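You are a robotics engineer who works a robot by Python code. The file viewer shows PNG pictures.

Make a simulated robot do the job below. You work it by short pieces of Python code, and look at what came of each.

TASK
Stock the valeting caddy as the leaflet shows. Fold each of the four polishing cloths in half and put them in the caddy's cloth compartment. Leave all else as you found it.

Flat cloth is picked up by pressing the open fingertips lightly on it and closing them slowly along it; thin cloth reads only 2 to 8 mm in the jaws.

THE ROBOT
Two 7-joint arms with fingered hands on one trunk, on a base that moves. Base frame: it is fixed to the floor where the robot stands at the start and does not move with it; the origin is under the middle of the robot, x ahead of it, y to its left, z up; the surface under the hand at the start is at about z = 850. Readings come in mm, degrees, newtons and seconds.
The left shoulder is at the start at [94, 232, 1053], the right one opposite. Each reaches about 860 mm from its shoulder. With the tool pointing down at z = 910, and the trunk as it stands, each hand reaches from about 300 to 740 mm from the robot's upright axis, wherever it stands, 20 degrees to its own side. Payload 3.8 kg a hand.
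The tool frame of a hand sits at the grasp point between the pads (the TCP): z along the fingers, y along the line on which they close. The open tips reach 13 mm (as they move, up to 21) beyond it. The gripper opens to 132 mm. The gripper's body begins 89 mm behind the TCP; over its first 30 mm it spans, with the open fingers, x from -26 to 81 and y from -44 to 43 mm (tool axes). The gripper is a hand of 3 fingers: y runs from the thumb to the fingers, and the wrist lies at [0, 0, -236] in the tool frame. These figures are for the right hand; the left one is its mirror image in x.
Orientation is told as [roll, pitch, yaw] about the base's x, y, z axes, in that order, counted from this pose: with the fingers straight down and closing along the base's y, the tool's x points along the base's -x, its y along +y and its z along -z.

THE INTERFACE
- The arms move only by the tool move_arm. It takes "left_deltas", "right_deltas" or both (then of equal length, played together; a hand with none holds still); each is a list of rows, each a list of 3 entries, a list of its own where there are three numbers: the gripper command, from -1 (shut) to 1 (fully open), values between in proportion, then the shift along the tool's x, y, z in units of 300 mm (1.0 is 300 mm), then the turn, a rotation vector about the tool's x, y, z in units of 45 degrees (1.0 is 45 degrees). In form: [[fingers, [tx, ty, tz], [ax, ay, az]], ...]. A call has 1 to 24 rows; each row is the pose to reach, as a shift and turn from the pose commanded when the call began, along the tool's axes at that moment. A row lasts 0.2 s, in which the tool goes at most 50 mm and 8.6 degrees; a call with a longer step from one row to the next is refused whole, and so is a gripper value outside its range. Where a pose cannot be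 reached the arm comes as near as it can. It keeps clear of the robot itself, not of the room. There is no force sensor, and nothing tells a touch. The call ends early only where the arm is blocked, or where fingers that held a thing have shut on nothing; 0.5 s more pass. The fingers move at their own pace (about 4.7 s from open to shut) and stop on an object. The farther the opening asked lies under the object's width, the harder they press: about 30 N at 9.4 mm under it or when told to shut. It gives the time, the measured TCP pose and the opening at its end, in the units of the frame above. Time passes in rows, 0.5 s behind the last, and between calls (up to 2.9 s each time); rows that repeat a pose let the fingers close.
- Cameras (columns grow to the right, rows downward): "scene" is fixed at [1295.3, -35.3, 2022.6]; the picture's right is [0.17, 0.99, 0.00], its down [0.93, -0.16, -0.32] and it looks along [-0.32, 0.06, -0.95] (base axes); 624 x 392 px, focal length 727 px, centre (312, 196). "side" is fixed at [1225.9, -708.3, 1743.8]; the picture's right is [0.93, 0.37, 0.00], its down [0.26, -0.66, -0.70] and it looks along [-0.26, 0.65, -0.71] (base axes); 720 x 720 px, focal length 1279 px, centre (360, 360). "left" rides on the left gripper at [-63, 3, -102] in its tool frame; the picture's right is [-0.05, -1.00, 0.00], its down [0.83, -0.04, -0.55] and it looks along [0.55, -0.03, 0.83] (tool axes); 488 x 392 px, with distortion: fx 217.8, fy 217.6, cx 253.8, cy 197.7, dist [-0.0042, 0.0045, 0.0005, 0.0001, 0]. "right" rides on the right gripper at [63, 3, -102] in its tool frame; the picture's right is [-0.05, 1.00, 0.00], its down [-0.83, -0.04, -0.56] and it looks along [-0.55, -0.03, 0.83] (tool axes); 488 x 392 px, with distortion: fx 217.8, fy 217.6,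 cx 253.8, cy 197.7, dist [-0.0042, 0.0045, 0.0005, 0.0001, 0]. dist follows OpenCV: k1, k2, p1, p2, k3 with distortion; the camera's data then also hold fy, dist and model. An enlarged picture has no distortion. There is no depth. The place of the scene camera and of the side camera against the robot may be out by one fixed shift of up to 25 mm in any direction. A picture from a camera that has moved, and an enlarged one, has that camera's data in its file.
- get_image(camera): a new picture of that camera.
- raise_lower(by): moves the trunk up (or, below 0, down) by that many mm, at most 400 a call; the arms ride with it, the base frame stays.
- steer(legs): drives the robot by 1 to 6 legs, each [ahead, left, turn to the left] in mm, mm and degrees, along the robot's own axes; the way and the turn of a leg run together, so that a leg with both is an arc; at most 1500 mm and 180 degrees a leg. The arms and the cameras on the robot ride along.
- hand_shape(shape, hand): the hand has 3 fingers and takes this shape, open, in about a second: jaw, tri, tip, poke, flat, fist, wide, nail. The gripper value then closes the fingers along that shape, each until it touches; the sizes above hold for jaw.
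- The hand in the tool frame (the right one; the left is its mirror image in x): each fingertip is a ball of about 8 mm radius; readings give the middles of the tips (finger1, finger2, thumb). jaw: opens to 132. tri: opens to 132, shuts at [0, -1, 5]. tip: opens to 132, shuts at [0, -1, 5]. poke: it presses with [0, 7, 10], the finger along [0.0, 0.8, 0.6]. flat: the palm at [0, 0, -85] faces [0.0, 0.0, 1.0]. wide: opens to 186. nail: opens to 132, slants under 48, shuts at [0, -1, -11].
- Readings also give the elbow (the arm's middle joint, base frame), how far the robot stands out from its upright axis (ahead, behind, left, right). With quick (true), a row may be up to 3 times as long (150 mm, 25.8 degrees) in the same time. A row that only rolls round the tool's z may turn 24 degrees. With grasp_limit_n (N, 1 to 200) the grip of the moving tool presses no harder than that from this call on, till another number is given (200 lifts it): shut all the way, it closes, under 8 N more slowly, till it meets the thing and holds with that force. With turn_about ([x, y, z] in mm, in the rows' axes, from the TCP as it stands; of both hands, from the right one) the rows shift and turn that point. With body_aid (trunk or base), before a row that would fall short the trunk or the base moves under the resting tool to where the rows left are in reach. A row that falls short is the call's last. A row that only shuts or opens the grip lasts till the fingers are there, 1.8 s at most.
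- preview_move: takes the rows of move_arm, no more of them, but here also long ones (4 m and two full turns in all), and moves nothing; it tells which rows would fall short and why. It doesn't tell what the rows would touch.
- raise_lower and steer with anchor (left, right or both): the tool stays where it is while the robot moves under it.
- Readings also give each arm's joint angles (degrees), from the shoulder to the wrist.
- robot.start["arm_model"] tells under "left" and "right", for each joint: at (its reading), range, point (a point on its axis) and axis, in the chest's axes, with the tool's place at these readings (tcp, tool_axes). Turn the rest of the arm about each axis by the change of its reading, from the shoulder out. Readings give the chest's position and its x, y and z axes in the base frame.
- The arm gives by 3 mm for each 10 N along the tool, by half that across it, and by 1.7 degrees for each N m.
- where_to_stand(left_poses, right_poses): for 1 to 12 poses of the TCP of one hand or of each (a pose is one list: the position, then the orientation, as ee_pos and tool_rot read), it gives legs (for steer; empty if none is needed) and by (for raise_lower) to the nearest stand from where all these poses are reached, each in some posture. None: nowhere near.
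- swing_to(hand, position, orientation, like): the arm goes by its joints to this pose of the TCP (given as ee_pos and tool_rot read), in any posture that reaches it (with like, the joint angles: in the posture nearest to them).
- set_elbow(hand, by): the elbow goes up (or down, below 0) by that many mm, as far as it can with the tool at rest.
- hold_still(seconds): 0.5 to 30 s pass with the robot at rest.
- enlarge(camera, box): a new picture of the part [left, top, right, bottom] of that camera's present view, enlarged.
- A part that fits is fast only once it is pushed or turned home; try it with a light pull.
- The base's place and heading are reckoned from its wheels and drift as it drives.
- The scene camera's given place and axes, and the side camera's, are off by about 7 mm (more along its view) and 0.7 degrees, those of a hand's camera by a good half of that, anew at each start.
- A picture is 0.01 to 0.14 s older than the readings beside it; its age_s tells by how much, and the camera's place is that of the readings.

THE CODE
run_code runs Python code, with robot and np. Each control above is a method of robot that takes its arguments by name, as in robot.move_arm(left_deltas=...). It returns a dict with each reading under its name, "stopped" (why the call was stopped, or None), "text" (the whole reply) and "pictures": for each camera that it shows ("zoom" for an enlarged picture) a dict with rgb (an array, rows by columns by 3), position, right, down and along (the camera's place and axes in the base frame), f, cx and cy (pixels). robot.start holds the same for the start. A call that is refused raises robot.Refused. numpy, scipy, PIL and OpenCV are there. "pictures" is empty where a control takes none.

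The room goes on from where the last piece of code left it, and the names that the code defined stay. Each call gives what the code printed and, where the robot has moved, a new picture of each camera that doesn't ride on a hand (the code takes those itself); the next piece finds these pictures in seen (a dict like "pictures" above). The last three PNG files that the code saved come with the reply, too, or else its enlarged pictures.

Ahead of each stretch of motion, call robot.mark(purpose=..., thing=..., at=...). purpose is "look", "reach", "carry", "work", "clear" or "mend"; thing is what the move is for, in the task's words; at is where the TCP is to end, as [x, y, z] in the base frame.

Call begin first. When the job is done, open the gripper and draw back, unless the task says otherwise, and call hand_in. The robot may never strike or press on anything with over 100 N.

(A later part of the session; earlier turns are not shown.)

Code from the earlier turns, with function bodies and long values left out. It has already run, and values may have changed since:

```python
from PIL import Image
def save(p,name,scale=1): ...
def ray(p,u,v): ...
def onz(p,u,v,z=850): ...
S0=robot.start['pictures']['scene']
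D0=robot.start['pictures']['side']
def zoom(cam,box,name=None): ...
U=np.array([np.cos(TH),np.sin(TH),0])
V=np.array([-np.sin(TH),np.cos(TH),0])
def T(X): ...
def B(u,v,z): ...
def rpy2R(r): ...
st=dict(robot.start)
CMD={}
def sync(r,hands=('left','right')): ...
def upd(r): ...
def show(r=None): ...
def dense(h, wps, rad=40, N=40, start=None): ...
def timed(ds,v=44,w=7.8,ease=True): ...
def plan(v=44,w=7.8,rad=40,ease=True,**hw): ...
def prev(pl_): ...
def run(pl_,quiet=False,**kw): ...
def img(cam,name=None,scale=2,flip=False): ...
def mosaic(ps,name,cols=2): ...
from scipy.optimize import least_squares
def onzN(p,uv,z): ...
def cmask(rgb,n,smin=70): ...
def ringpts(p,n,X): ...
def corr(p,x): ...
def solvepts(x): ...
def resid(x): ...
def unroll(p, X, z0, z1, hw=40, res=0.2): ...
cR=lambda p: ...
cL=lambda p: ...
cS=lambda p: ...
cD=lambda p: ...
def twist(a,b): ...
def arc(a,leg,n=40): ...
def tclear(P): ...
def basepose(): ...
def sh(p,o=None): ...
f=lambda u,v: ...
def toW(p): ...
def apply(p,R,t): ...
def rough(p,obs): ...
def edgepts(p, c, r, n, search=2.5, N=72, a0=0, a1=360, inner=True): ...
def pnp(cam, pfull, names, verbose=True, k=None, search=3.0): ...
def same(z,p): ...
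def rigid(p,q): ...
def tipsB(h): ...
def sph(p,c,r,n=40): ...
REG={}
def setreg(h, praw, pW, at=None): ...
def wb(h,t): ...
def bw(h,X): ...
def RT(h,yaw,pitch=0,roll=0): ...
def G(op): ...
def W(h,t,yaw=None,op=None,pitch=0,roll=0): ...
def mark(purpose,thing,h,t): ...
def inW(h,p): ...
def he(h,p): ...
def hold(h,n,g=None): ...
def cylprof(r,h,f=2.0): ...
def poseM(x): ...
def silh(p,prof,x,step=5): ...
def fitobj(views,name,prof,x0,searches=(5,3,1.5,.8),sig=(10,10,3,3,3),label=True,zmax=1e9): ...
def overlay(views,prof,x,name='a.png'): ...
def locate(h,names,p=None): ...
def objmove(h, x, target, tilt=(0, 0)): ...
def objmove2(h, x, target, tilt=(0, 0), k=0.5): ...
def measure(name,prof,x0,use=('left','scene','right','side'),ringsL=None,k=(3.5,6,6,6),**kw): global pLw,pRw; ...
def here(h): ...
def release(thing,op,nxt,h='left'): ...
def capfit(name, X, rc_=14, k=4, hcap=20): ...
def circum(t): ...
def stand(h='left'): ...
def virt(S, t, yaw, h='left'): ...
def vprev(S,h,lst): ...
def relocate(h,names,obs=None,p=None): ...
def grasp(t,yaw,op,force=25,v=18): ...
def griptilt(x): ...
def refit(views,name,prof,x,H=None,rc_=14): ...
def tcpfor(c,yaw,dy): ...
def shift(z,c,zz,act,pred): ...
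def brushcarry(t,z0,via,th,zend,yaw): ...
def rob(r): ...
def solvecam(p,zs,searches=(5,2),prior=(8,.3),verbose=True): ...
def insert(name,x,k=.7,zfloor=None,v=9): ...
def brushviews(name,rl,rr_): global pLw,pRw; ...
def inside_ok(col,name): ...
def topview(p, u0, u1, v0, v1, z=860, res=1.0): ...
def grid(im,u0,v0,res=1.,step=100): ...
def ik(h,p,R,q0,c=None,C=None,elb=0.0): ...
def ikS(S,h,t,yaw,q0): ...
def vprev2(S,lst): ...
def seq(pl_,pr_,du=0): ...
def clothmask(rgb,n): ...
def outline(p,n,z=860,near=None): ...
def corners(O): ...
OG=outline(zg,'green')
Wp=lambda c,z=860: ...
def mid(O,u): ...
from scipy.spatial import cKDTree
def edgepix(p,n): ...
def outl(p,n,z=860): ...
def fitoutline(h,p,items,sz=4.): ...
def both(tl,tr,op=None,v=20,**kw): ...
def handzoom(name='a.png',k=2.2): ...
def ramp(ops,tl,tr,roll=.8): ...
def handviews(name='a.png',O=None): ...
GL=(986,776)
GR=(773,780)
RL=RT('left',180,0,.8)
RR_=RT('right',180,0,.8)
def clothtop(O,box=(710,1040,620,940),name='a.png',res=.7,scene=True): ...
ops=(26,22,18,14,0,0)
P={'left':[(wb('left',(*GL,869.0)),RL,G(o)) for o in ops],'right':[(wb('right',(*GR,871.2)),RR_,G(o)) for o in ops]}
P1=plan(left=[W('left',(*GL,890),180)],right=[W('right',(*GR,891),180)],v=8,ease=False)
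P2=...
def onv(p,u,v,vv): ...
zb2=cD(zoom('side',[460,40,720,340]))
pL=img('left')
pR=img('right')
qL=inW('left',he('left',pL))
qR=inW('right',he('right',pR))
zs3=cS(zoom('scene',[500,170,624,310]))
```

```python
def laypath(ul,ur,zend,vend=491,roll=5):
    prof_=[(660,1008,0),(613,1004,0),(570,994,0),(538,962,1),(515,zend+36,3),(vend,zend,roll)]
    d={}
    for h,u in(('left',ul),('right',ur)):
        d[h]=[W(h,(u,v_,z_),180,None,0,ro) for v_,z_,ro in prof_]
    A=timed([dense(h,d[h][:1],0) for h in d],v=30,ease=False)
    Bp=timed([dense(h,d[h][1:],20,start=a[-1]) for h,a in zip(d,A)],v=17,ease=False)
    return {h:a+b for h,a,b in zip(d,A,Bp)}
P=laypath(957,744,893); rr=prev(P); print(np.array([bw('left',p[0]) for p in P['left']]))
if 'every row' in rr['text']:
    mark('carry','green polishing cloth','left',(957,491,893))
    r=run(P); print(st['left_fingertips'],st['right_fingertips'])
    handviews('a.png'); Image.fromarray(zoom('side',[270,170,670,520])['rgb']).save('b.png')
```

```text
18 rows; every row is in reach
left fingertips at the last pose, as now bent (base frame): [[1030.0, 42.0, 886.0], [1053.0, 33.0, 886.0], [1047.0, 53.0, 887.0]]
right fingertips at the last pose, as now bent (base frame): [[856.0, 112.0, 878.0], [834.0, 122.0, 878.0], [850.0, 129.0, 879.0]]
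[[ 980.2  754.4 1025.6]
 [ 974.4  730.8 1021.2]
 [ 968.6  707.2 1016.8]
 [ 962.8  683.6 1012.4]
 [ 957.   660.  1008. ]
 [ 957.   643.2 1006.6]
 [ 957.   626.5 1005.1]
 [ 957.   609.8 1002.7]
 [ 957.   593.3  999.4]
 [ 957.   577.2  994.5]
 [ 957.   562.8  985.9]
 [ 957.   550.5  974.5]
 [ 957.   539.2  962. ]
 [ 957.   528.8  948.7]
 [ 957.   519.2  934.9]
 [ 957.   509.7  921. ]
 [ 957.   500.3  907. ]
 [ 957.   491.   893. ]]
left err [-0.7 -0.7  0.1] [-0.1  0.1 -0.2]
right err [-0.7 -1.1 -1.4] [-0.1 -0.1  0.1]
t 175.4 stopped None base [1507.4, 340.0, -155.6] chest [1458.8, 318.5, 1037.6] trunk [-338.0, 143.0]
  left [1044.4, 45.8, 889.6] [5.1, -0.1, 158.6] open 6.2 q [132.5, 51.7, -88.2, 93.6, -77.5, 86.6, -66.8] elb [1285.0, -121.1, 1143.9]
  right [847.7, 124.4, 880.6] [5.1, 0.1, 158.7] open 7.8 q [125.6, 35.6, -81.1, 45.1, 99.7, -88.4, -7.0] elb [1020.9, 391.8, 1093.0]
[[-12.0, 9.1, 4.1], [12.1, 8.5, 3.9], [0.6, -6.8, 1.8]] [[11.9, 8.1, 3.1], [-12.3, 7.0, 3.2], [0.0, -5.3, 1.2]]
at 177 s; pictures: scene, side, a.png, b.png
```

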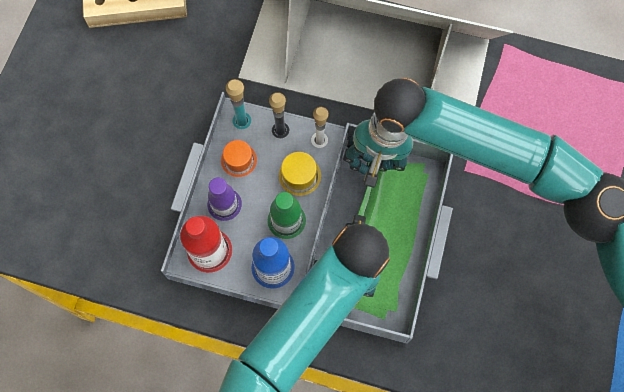

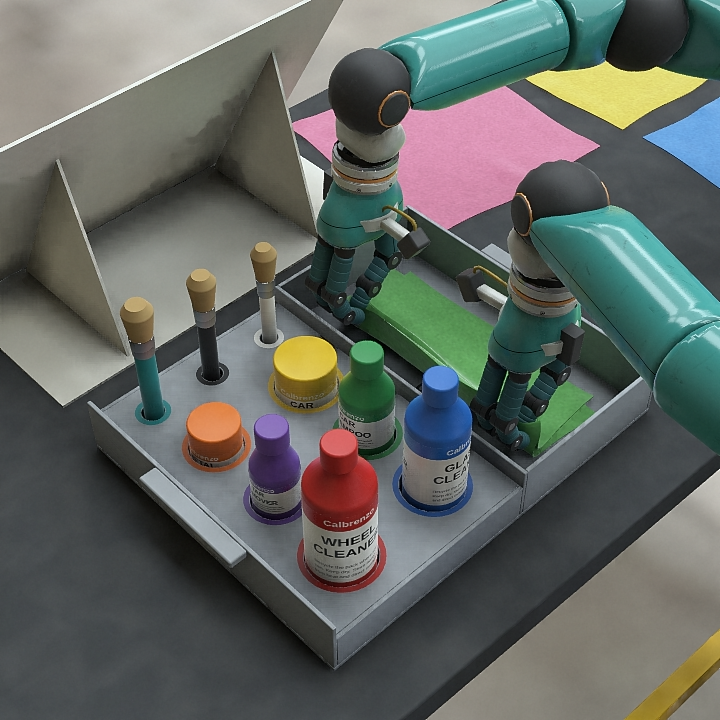

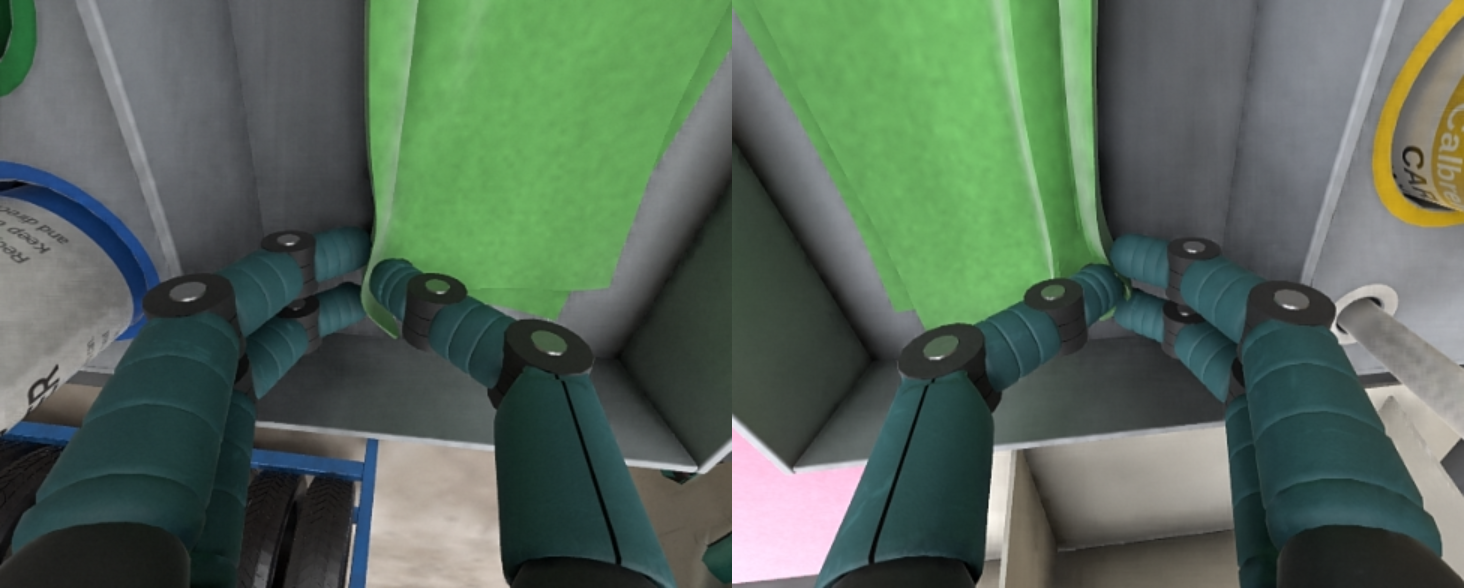

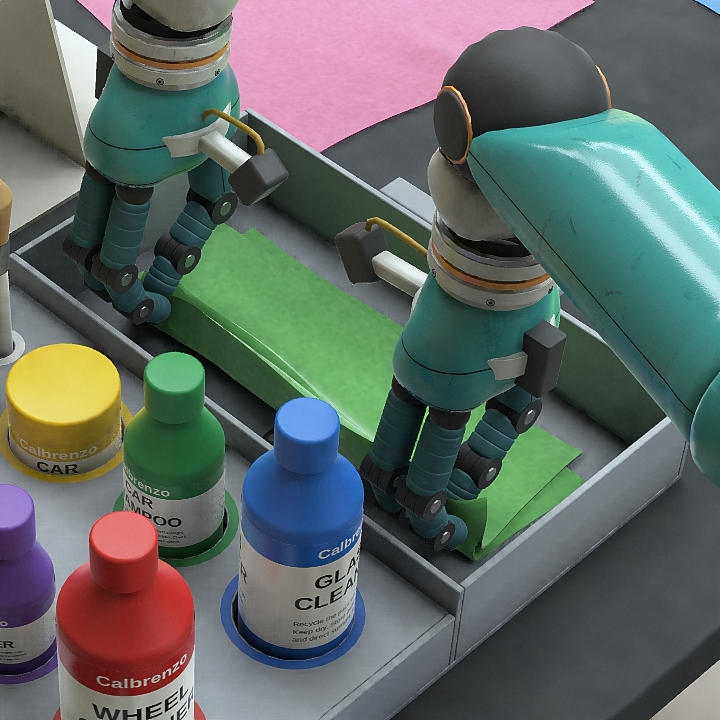

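```python
pL=img('left'); pR=img('right'); qL=inW('left',he('left',pL)); qR=inW('right',he('right',pR))
print('left',bw('left',st['left_ee_pos']),[T(onz(qL,a/1.5,b/1.5,917)) for a,b in [(92,0),(178,272),(697,470)]],[T(onz(qL,a/1.5,b/1.5,862)) for a,b in [(228,0),(262,230),(623,357),(610,288),(570,292)]])
print('right',bw('right',st['right_ee_pos']),[T(onz(qR,(a-732)/1.5,b/1.5,917)) for a,b in [(1386,0),(1304,282),(792,470)]],[T(onz(qR,(a-732)/1.5,b/1.5,862)) for a,b in [(1266,0),(1238,235),(876,360),(896,311),(915,312)]])
def intool(h,p,uv,xpl):
    q=he(h,p); o,d=ray(q,*uv); R=rpy2R(st[h+'_tool_rot']); o=R.T@(o-st[h+'_ee_pos']); d=R.T@d; return o+d*(xpl-o[0])/d[0]
print('finger drums',intool('left',pL,(288/1.5,240/1.5),-22.5),intool('left',pL,(187/1.5,291/1.5),-23),'thumb',intool('left',pL,(437/1.5,286/1.5),-11),intool('left',pL,(548/1.5,342/1.5),-12))
zs3=cS(zoom('scene',[290,110,470,345])); Image.fromarray(grid(topview(zs3,680,1020,420,640,z=864,res=.5),680,420,.5,50)).save('a.png')
```

```text
left [956.5 490.1 893.1] [array([885.3, 436.8, 917. ]), array([944.1, 435.5, 917. ]), array([1011.1,  616.9,  917. ])] [array([876.4, 437.8, 862. ]), array([953.1, 436.9, 862. ]), array([1006. ,  616.2,  862. ]), array([967.1, 593.2, 862. ]), array([970.9, 577.2, 862. ])]
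right [743.8 489.8 891.6] [array([815.8, 439.2, 917. ]), array([755.2, 437.3, 917. ]), array([692.9, 613.8, 917. ])] [array([824.4, 436.5, 862. ]), array([746.1, 432.2, 862. ]), array([694.1, 611. , 862. ]), array([722.4, 589.7, 862. ]), array([720.9, 581.7, 862. ])]
finger drums [-22.5  24.7 -15.7] [-23.   38.8 -44.3] thumb [-11.  -19.1 -18.2] [-12.  -41.8 -43. ]
at 178 s; pictures: a.png
```

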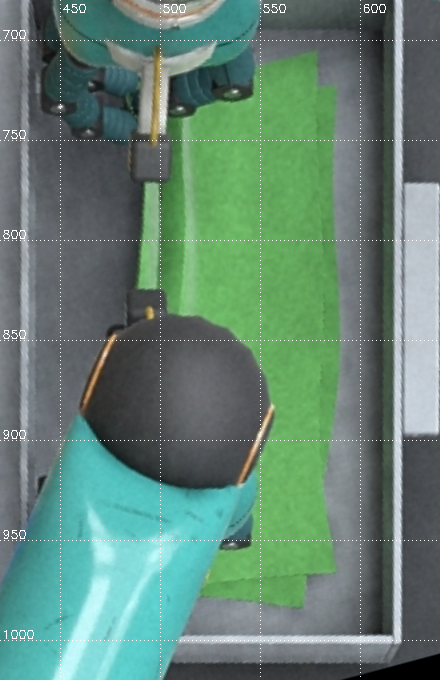

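```python
def pose2(ul,ur,v_,z_,ro,op=None): return dict(left=[W('left',(ul,v_,z_),180,op,0,ro)],right=[W('right',(ur,v_+.5,z_+1),180,op,0,ro)])
r=run(plan(v=7,w=3,**pose2(957,744,478,882,12)),quiet=True)
mark('clear','green polishing cloth','left',(957,486,960))
r=run({h:[(wb(h,(u,481,884)),RT(h,180,0,12),G(22))]*3 for h,u in(('left',957),('right',744))}); print(st['left_fingertips'],st['right_fingertips'])
handviews('b.png')
r=run(plan(left=[W('left',(957,481,905),180,None,0,10),W('left',(957,490,965),180,None,0,3)],right=[W('right',(744,481,905),180,None,0,10),W('right',(744,490,965),180,None,0,3)],v=16))
handviews('a.png')
def comptop(name='c.png'):
    zs3=cS(zoom('scene',[290,110,470,345])); mosaic([grid(topview(zs3,680,1020,420,640,z=866,res=.5),680,420,.5,50),zoom('side',[270,190,670,500])['rgb']],name)
comptop()
```

```text
left err [-0.2  0.9  0.2] [ 0.   0.1 -0.1]
right err [-0.7 -0.3 -0.8] [ 0.1 -0.1 -0.2]
t 180.6 stopped None base [1507.4, 340.1, -155.6] chest [1458.7, 319.2, 1037.8] trunk [-338.0, 143.0]
  left [1041.3, 38.0, 880.7] [12.0, -0.1, 158.7] open 22.0 q [133.5, 50.4, -90.7, 96.2, -83.2, 86.8, -62.8] elb [1281.1, -114.9, 1146.0]
  right [844.0, 115.9, 872.2] [11.9, 0.1, 158.4] open 21.7 q [123.1, 40.5, -79.4, 54.4, 98.2, -80.6, -2.7] elb [1010.1, 420.0, 1086.1]
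[[-11.5, 18.3, 4.6], [12.2, 17.9, 4.1], [0.2, -19.9, 4.4]] [[11.4, 18.0, 4.8], [-11.7, 18.2, 5.2], [-0.5, -19.5, 4.1]]
left err [-0.3  0.1 -0. ] [-0.  -0.1 -0.1]
right err [ 0.1 -1.4 -1.7] [-0.  -0.1  0.2]
t 182.5 stopped None base [1507.4, 340.0, -155.6] chest [1458.6, 318.7, 1038.1] trunk [-338.0, 143.0]
  left [1044.5, 45.6, 961.5] [3.0, 0.1, 158.7] open 21.4 q [138.0, 52.2, -85.2, 87.6, -70.7, 93.7, -71.1] elb [1292.9, -114.0, 1173.0]
  right [848.1, 123.1, 952.3] [3.0, 0.1, 158.8] open 20.8 q [132.6, 28.9, -79.0, 28.5, 99.1, -98.6, -14.7] elb [1047.0, 353.1, 1125.0]
at 182 s; pictures: scene, side, b.png, a.png, c.png
```

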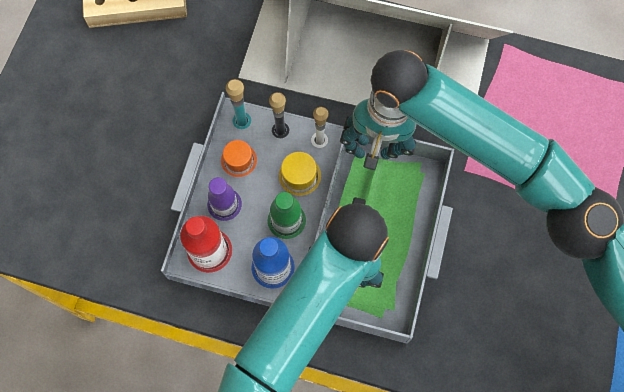

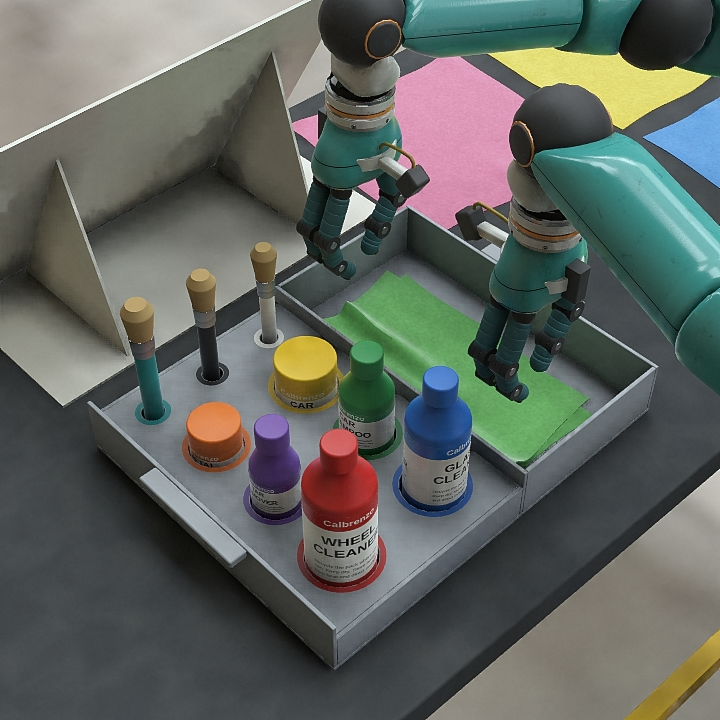

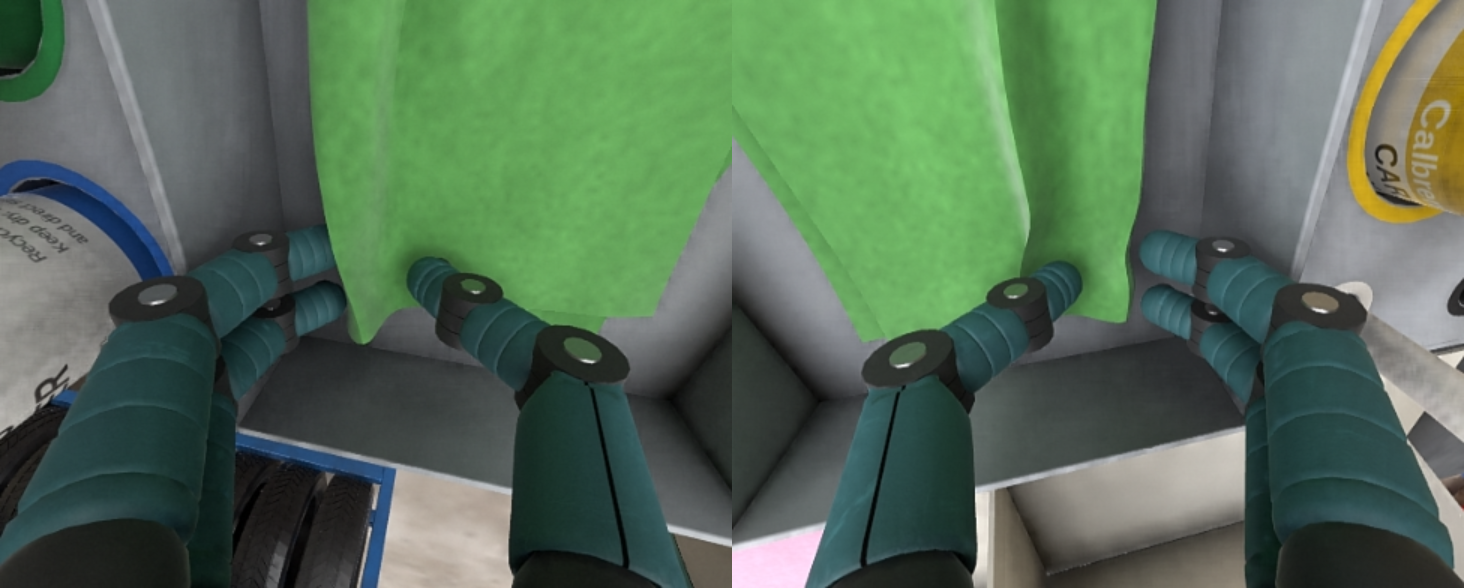

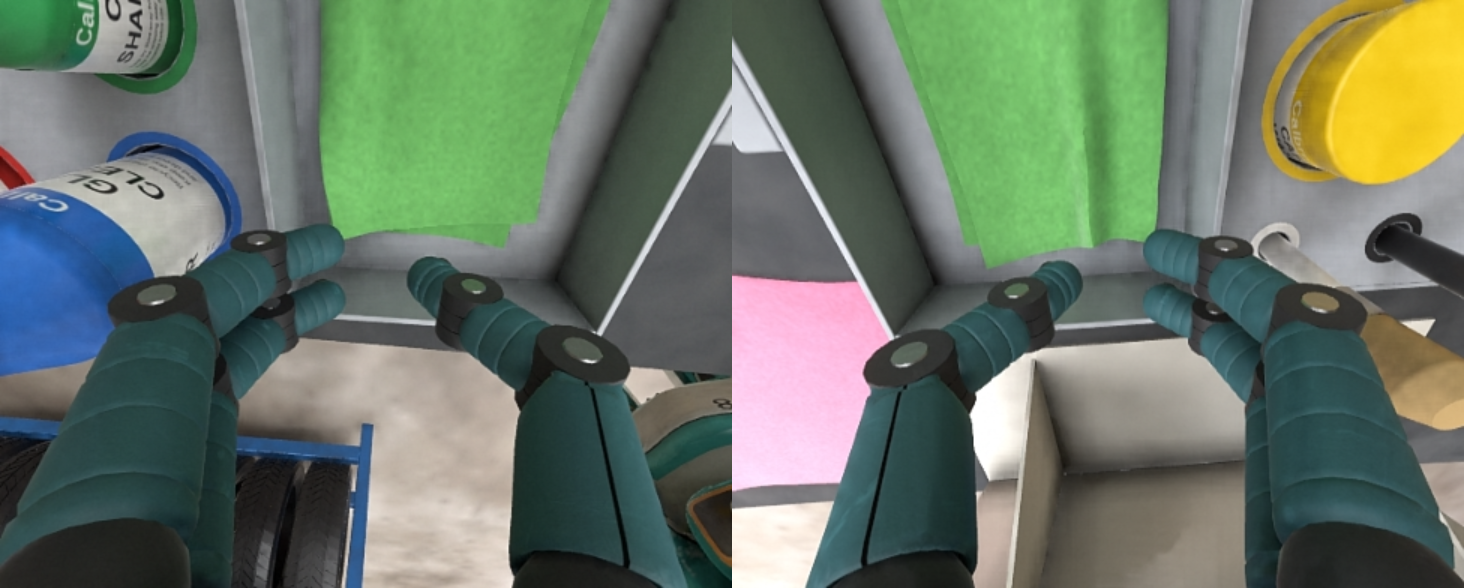

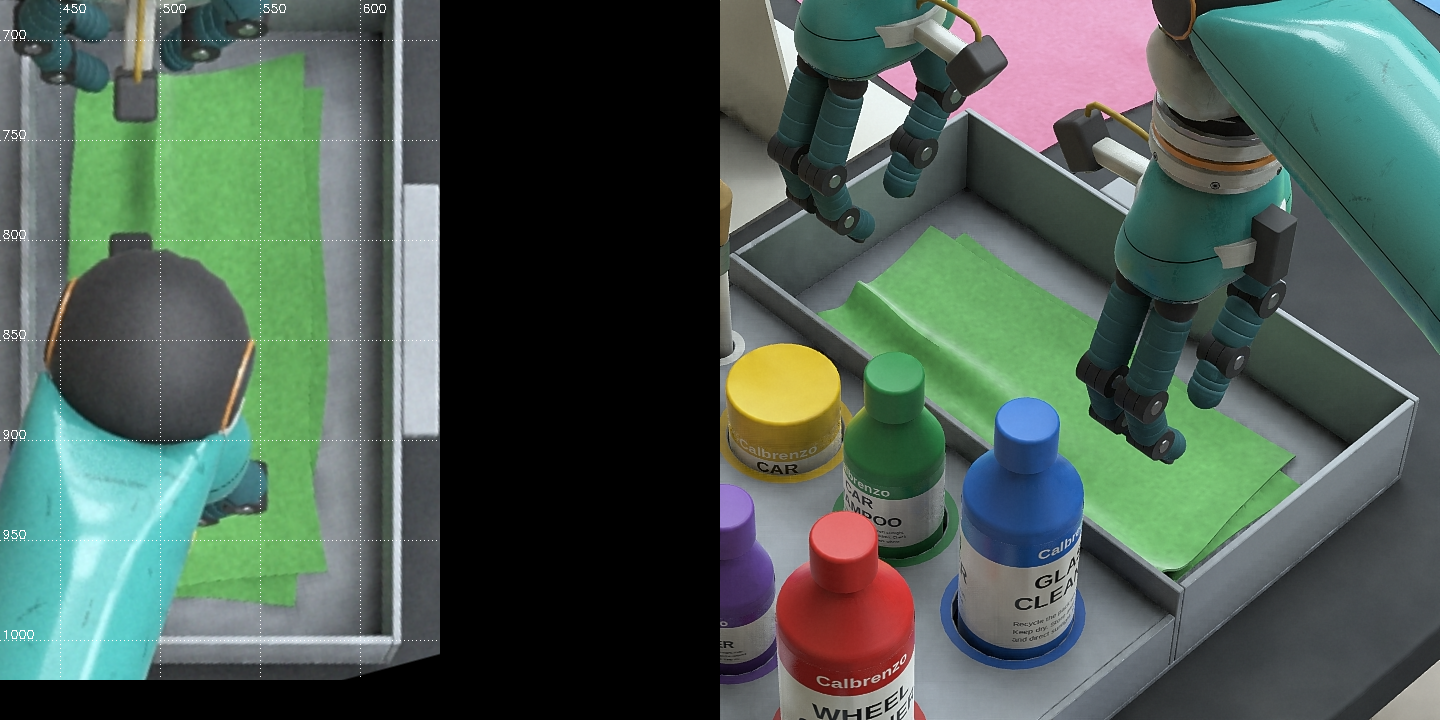

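```python
def norm(a,b): return (a[0],a[1],b+((a[2]-b+180)%360-180))
def step(S,**kw):
    global r
    a=norm(stand(),S[2]); leg=twist(a,S); print('leg',np.round(leg),'clear',tclear(arc(a,leg)).min())
    r=robot.steer(legs=[[float(v) for v in leg]],**kw); upd(r); sync(r); show(r); print(norm(stand(),S[2])); return r
OP0=np.r_[outl(cS(S0),'pink'),outl(cD(D0),'pink')]
for u in (470,480,690,700): print(u,mid(OP0,u),np.mean(mid(OP0,u)))
for v_ in (775,795): a=OP0[abs(OP0[:,1]-v_)<15][:,0]; print(v_,a[a<570].mean(),a[a>570].mean())
P=plan(left=[W('left',(930,580,985),184,46),W('left',(845,780,975),196)],right=[W('right',(735,580,985),184,46),W('right',(655,725,975),196)],v=40,rad=50)
rr=prev(P)
if 'every row' in rr['text']:
    mark('reach','pink polishing cloth','left',(692,775,872))
    r=run(P,quiet=True)
    if not r['stopped']:
        step((1230,800,205)); print(bw('left',st['left_ee_pos']),bw('right',st['right_ee_pos']))
        handviews('a.png',OP0)
```

```text
470 (np.float64(666.9283421788355), np.float64(879.9932236058796)) 773.4607828923575
480 (np.float64(665.7301285358014), np.float64(924.1181568524926)) 794.924142694147
690 (np.float64(666.4587628649851), np.float64(904.4071704050692)) 785.4329666350272
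700 (np.float64(696.9493797202553), np.float64(905.082305663151)) 801.0158426917031
775 451.55398459732305 715.3736116541777
795 452.84343807936216 716.8492163810192
9 rows; every row is in reach
left fingertips at the last pose, as now bent (base frame): [[1031.0, 338.0, 966.0], [1055.0, 336.0, 965.0], [1047.0, 377.0, 967.0]]
right fingertips at the last pose, as now bent (base frame): [[861.0, 355.0, 957.0], [837.0, 357.0, 957.0], [852.0, 395.0, 959.0]]
leg [119.  78. -21.] clear 157.99982584189593
t 190.5 stopped stopped in leg 1: the robot was blocked (the scanner: something stands in the base's way); the commanded pose is now the measured one base [1417.5, 237.9, -174.5] chest [1370.2, 238.4, 1037.1] trunk [-338.0, 144.0]
  left [992.1, 409.2, 971.6] [0.2, 0.2, 155.7] open 45.0 q [149.7, 10.0, -82.4, 61.6, -62.0, 92.0, -36.4] elb [1079.0, 125.1, 1185.2]
  right [814.0, 489.9, 962.4] [0.1, 0.1, 155.4] open 45.0 q [125.7, 75.8, -76.6, 80.8, 103.7, -101.2, -25.1] elb [1054.0, 657.0, 1134.1]
(np.float64(1234.748068091695), np.float64(804.3058368101563), np.float64(206.7334057933491))
[776.2 809.9 975.1] [578.8 817.6 973.4]
at 190 s; pictures: scene, side, a.png
```

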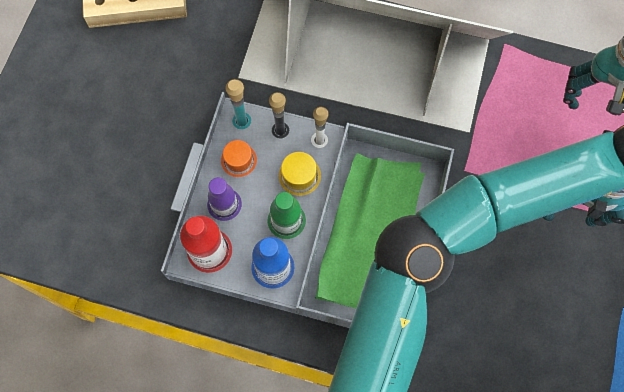

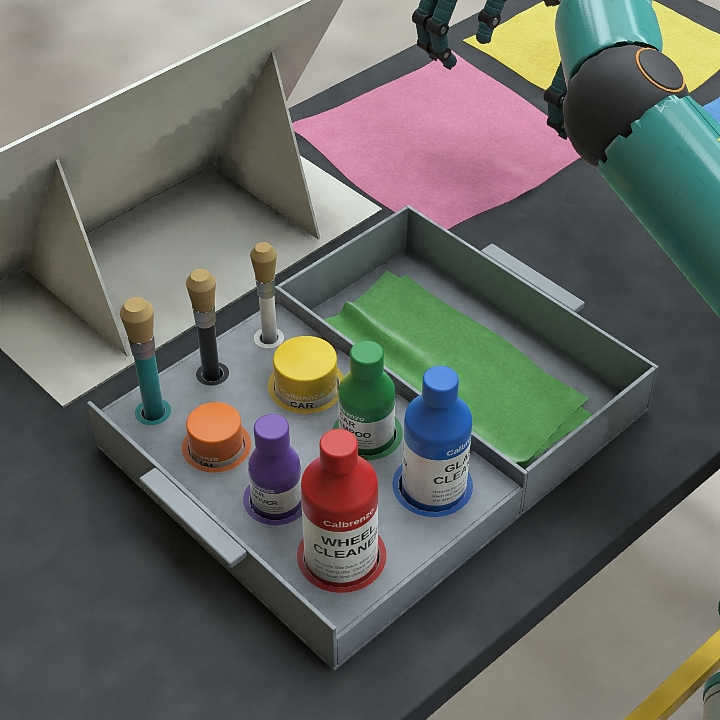

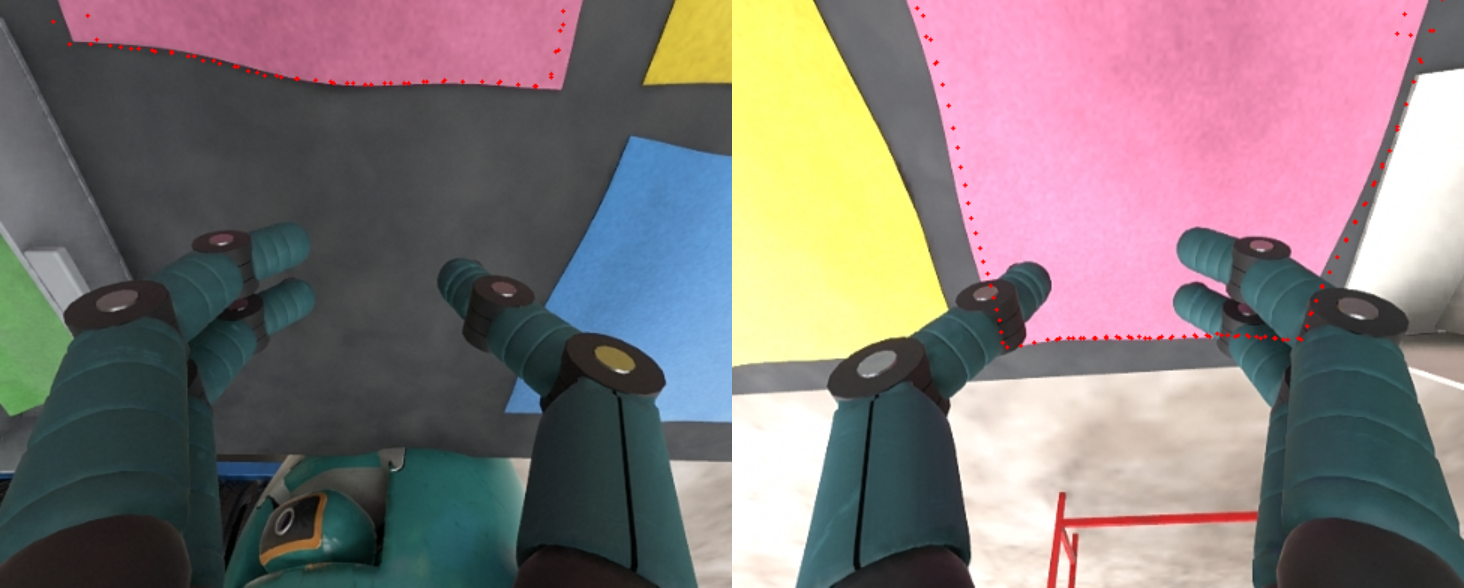

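```python
OP0=np.r_[outl(cS(S0),'pink'),outl(cD(D0),'pink')]; OP0=OP0[~((OP0[:,0]>635)&(OP0[:,0]<699)&(OP0[:,1]>653)&(OP0[:,1]<680))]
OY0=outl(cD(D0),'yellow')
def fitoutline(h,p,items,sz=4.,starts=((0,0),(6,0),(-6,0),(0,6),(0,-6),(0,12),(0,-12),(10,10),(-10,-10))):
    pw=inW(h,he(h,p)); E=[(edgepix(p,n),cKDTree(O)) for n,O in items]
    def f_(x,sc):
        q=corr(pw,[x[0],x[1],x[2],0,0,x[3]]); out=[]
        for e,tr in E:
            X=onzN(q,e,860); d=tr.query(np.c_[X@U,X@V])[0]; out.append(.3*rob(d/sc))
        return np.r_[np.concatenate(out),x[:2]/15,x[2]/sz,x[3]/1.]
    best=min((least_squares(f_,[*B(a,b,0)[:2],0,0],args=(3.,)) for a,b in starts),key=lambda s:s.cost); x=least_squares(f_,best.x,args=(1.,)).x
    q=corr(pw,[x[0],x[1],x[2],0,0,x[3]]); setreg(h,he(h,p),q); print(h,'fix',T(x[:3]),'yaw %.2f'%x[3],'tcp',bw(h,st[h+'_ee_pos']),'zoff %.1f'%REG[h][1][2]); return q
pL=img('left'); pR=img('right')
fitoutline('left',pL,[('pink',OP0)],sz=1.5); fitoutline('right',pR,[('pink',OP0)],sz=1.5); print(stand(),stand('right'))
handviews('a.png',OP0)
for u in (480,690): a=OP0[abs(OP0[:,0]-u)<8][:,1]; print(u,a.min(),a.max())
PL=(691,775.5); PR=(478,795)
P=plan(left=[W('left',(PL[0]+4,PL[1]+2,925),175),W('left',(*PL,900),175)],right=[W('right',(PR[0]+4,PR[1]+2,925),175),W('right',(*PR,900),175)],v=30,rad=20)
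rr=prev(P)
rr=prev(plan(left=[W('left',(*PL,868),175)],right=[W('right',(*PR,868),175)]))
```

```text
left fix [-0.7 -6.8 -0.9] yaw 0.63 tcp [775.5 803.7 974.2] zoff 2.6
right fix [ 2.1 -5.9  0.4] yaw 0.23 tcp [580.9 811.5 973.9] zoff 11.5
(np.float64(1234.097829443274), np.float64(803.1569705723094), np.float64(-152.6403920979301)) (np.float64(1234.769503655778), np.float64(800.200924439138), np.float64(-152.82420469575754))
480 664.8004819904323 925.3521335608389
690 645.582747234113 905.4276462813604
6 rows; every row is in reach
left fingertips at the last pose, as now bent (base frame): [[878.0, 392.0, 892.0], [900.0, 381.0, 891.0], [918.0, 443.0, 893.0]]
right fingertips at the last pose, as now bent (base frame): [[709.0, 479.0, 883.0], [688.0, 490.0, 883.0], [727.0, 541.0, 885.0]]
5 rows; every row is in reach
left fingertips at the last pose, as now bent (base frame): [[878.0, 392.0, 860.0], [900.0, 381.0, 859.0], [918.0, 443.0, 861.0]]
right fingertips at the last pose, as now bent (base frame): [[709.0, 479.0, 851.0], [688.0, 490.0, 851.0], [727.0, 541.0, 853.0]]
at 190 s; pictures: scene, side, a.png
```

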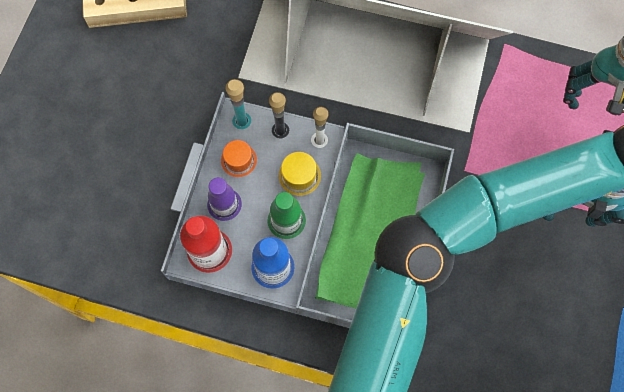

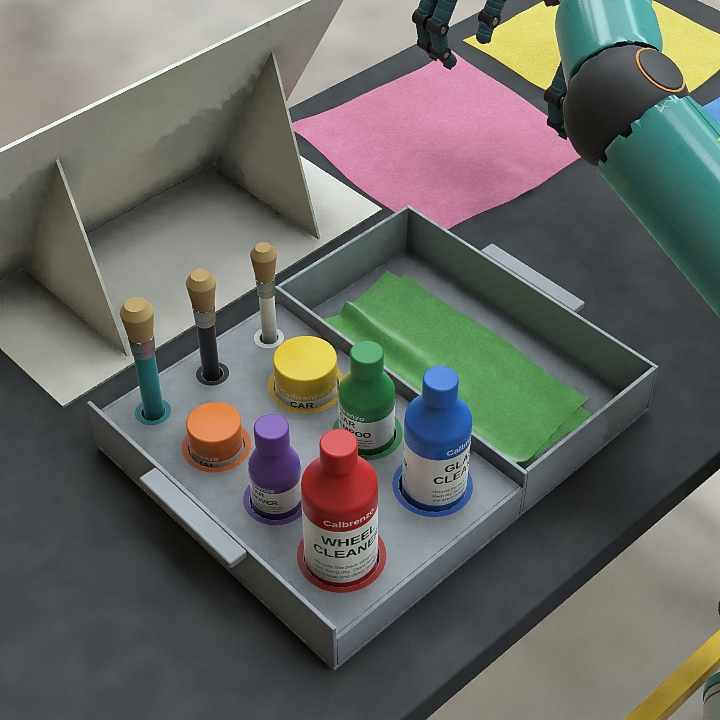

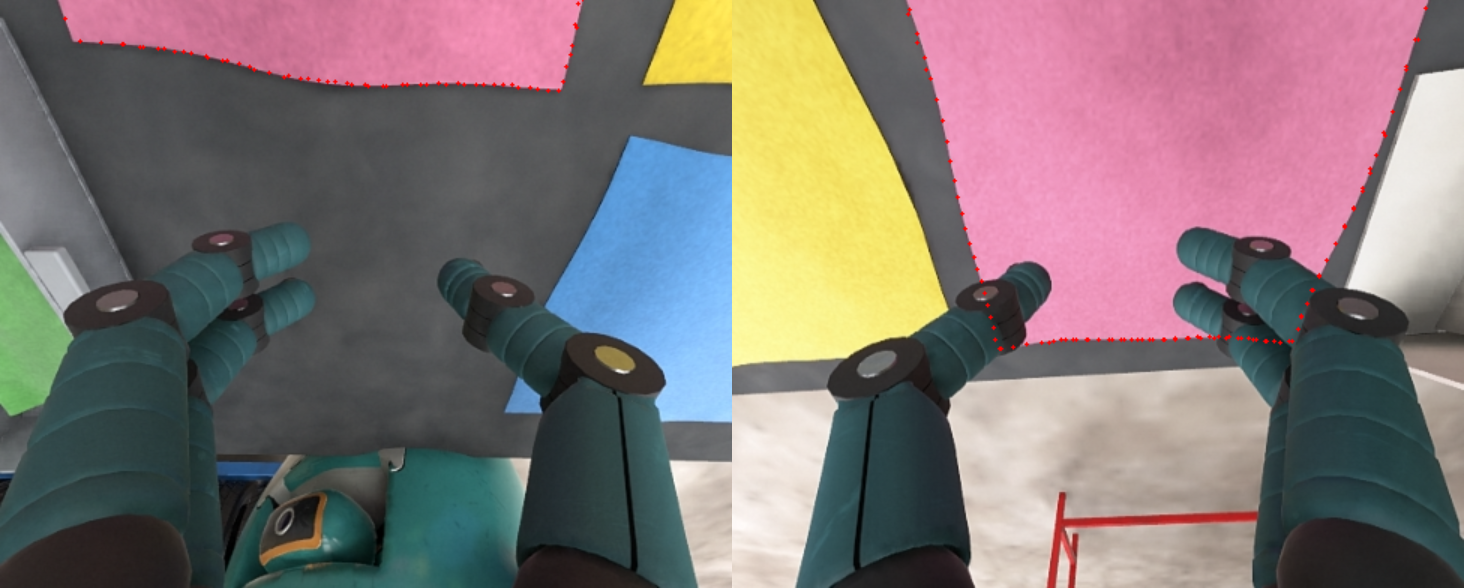

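```python
PL=(688,776); PR=(478,795); YW=174.8
P=plan(left=[W('left',(PL[0]+4,PL[1]+2,925),YW),W('left',(*PL,900),YW)],right=[W('right',(PR[0]+4,PR[1]+2,925),YW),W('right',(*PR,900),YW)],v=30,rad=20)
r=run(P); E0={h:st[h+'_ee_pos'][2]-CMD[h][0][2] for h in('left','right')}
pL=img('left'); pR=img('right')
fitoutline('left',pL,[('pink',OP0)]); fitoutline('right',pR,[('pink',OP0)])
def press(tl,tr,yaw,zl=868.8,zr=870.8):
    P=plan(left=[W('left',(*tl,880),yaw,None,0,.8),W('left',(*tl,zl),yaw,None,0,.8)],right=[W('right',(*tr,881),yaw,None,0,.8),W('right',(*tr,zr),yaw,None,0,.8)],v=9,rad=0)
    r=run(P); print('give',{h:round(st[h+'_ee_pos'][2]-CMD[h][0][2]-E0[h],1) for h in E0},bw('left',st['left_ee_pos']),bw('right',st['right_ee_pos'])); return r
r=press(PL,PR,YW)
handviews('a.png',OP0)
```

```text
left err [-0.3  0.1 -0.2] [-0.  -0.1 -0. ]
right err [ 0.1 -0.5 -0.3] [ 0.1  0.  -0. ]
t 192.2 stopped None base [1417.5, 237.9, -174.5] chest [1370.2, 238.3, 1037.1] trunk [-338.0, 144.0]
  left [900.3, 416.1, 897.2] [0.0, 0.1, 152.9] open 45.0 q [141.1, -4.0, -86.9, 29.1, -68.0, 92.3, -60.2] elb [1085.0, 181.9, 1111.1]
  right [712.4, 512.1, 888.2] [-0.1, -0.1, 153.1] open 45.0 q [119.5, 58.6, -77.8, 45.2, 96.0, -95.9, -43.9] elb [1001.1, 580.9, 1091.1]
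left fix [ 0.6  0.1 -2. ] yaw -0.15 tcp [688.3 775.9 897.7] zoff 0.5
right fix [-2.1 -0.8  0.2] yaw -0.03 tcp [476.2 793.8 899.9] zoff 11.7
left err [-0.4 -0.5  2.5] [-0.1  0.3 -0.1]
right err [0.4 0.2 2.3] [-0.1 -0.  -0.1]
t 193.5 stopped None base [1417.5, 238.0, -174.5] chest [1370.6, 238.3, 1036.9] trunk [-338.0, 144.0]
  left [899.7, 415.8, 870.8] [1.0, -0.2, 153.0] open 45.0 q [139.0, -4.0, -88.3, 31.8, -69.5, 89.7, -58.5] elb [1081.0, 180.0, 1098.9]
  right [714.9, 512.7, 861.4] [0.9, 0.1, 153.1] open 45.0 q [117.4, 60.2, -80.1, 48.7, 98.5, -91.6, -42.7] elb [1005.1, 592.0, 1082.0]
give {'left': np.float64(2.8), 'right': np.float64(2.6)} [687.8 775.4 871.3] [478.3 795.3 873.1]
at 193 s; pictures: scene, side, a.png
```

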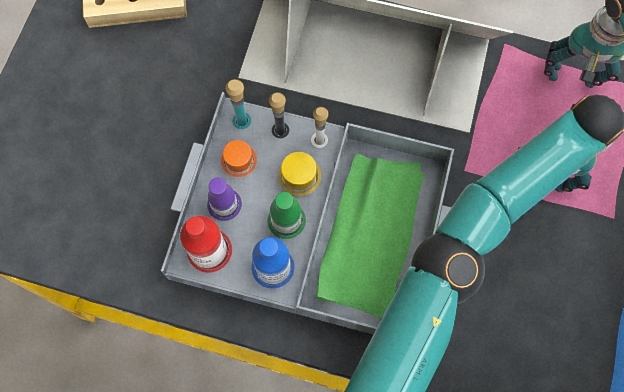

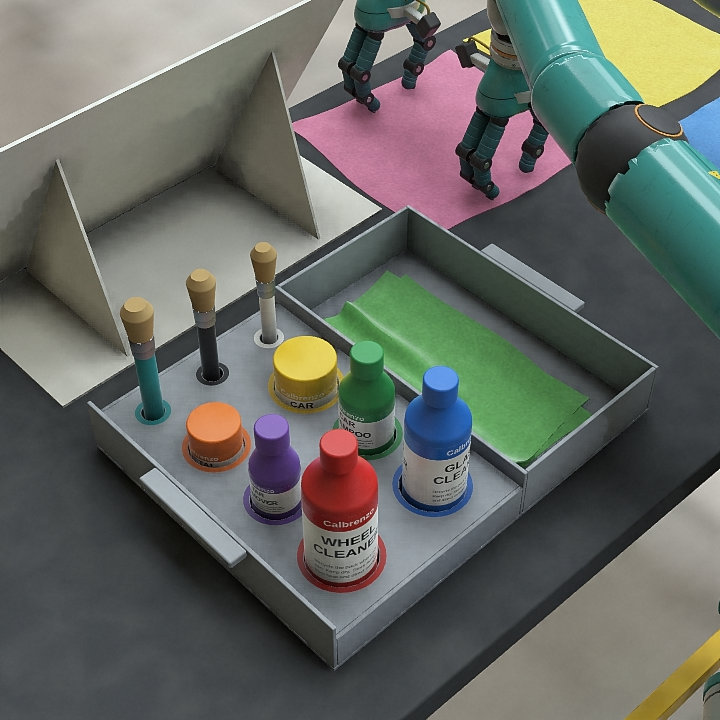

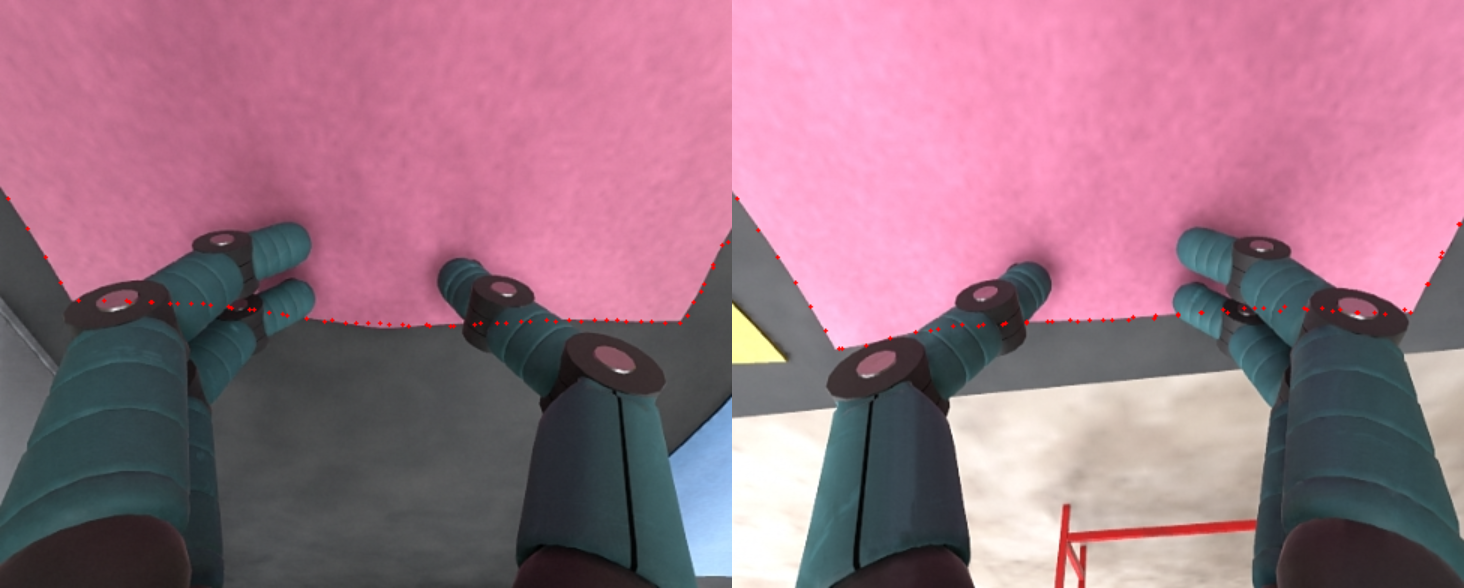

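```python
def gather(thing,tl):
    robot.mark(purpose='work',thing='fold the '+thing,at=wb('left',tl).round(1).tolist())
    ops=[(42,0),(38,0),(34,0),(30,0),(26,0),(22,0),(18,.3),(14,.7),(0,1.2),(0,1.2)]
    P={h:[(CMD[h][0]-[0,0,dz],CMD[h][1],G(o)) for o,dz in ops] for h in('left','right')}
    r=run(P,grasp_limit_n=20); print(st['left_fingertips'],st['right_fingertips']); return r
r=gather('pink polishing cloth',(760,776,1010))
clothtop(OP0,box=(420,750,620,950),scene=False); handzoom('b.png',2.5); Image.fromarray(zoom('side',[280,20,620,260])['rgb']).save('c.png')
```

```text
left err [ 0.  -0.3  1.8] [ 0.   0.2 -0.1]
right err [ 0.4 -0.1  0.8] [-0.1 -0.  -0.2]
t 196.4 stopped None base [1417.5, 237.9, -174.5] chest [1370.5, 238.2, 1036.8] trunk [-338.0, 144.0]
  left [900.1, 416.0, 868.9] [0.9, -0.2, 153.0] open 9.9 q [138.8, -3.7, -88.3, 32.4, -69.5, 89.4, -58.2] elb [1079.9, 177.9, 1098.9]
  right [714.9, 512.4, 858.7] [0.9, 0.1, 153.0] open 8.7 q [117.2, 60.2, -80.1, 48.8, 98.5, -91.4, -42.6] elb [1004.1, 591.6, 1081.0]
[[-12.1, 9.1, 2.8], [11.2, 7.3, 3.5], [-0.1, -7.6, 1.0]] [[12.3, 7.7, 3.1], [-11.8, 6.2, 2.9], [0.7, -4.8, 0.7]]
at 196 s; pictures: scene, side, a.png, b.png, c.png
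```

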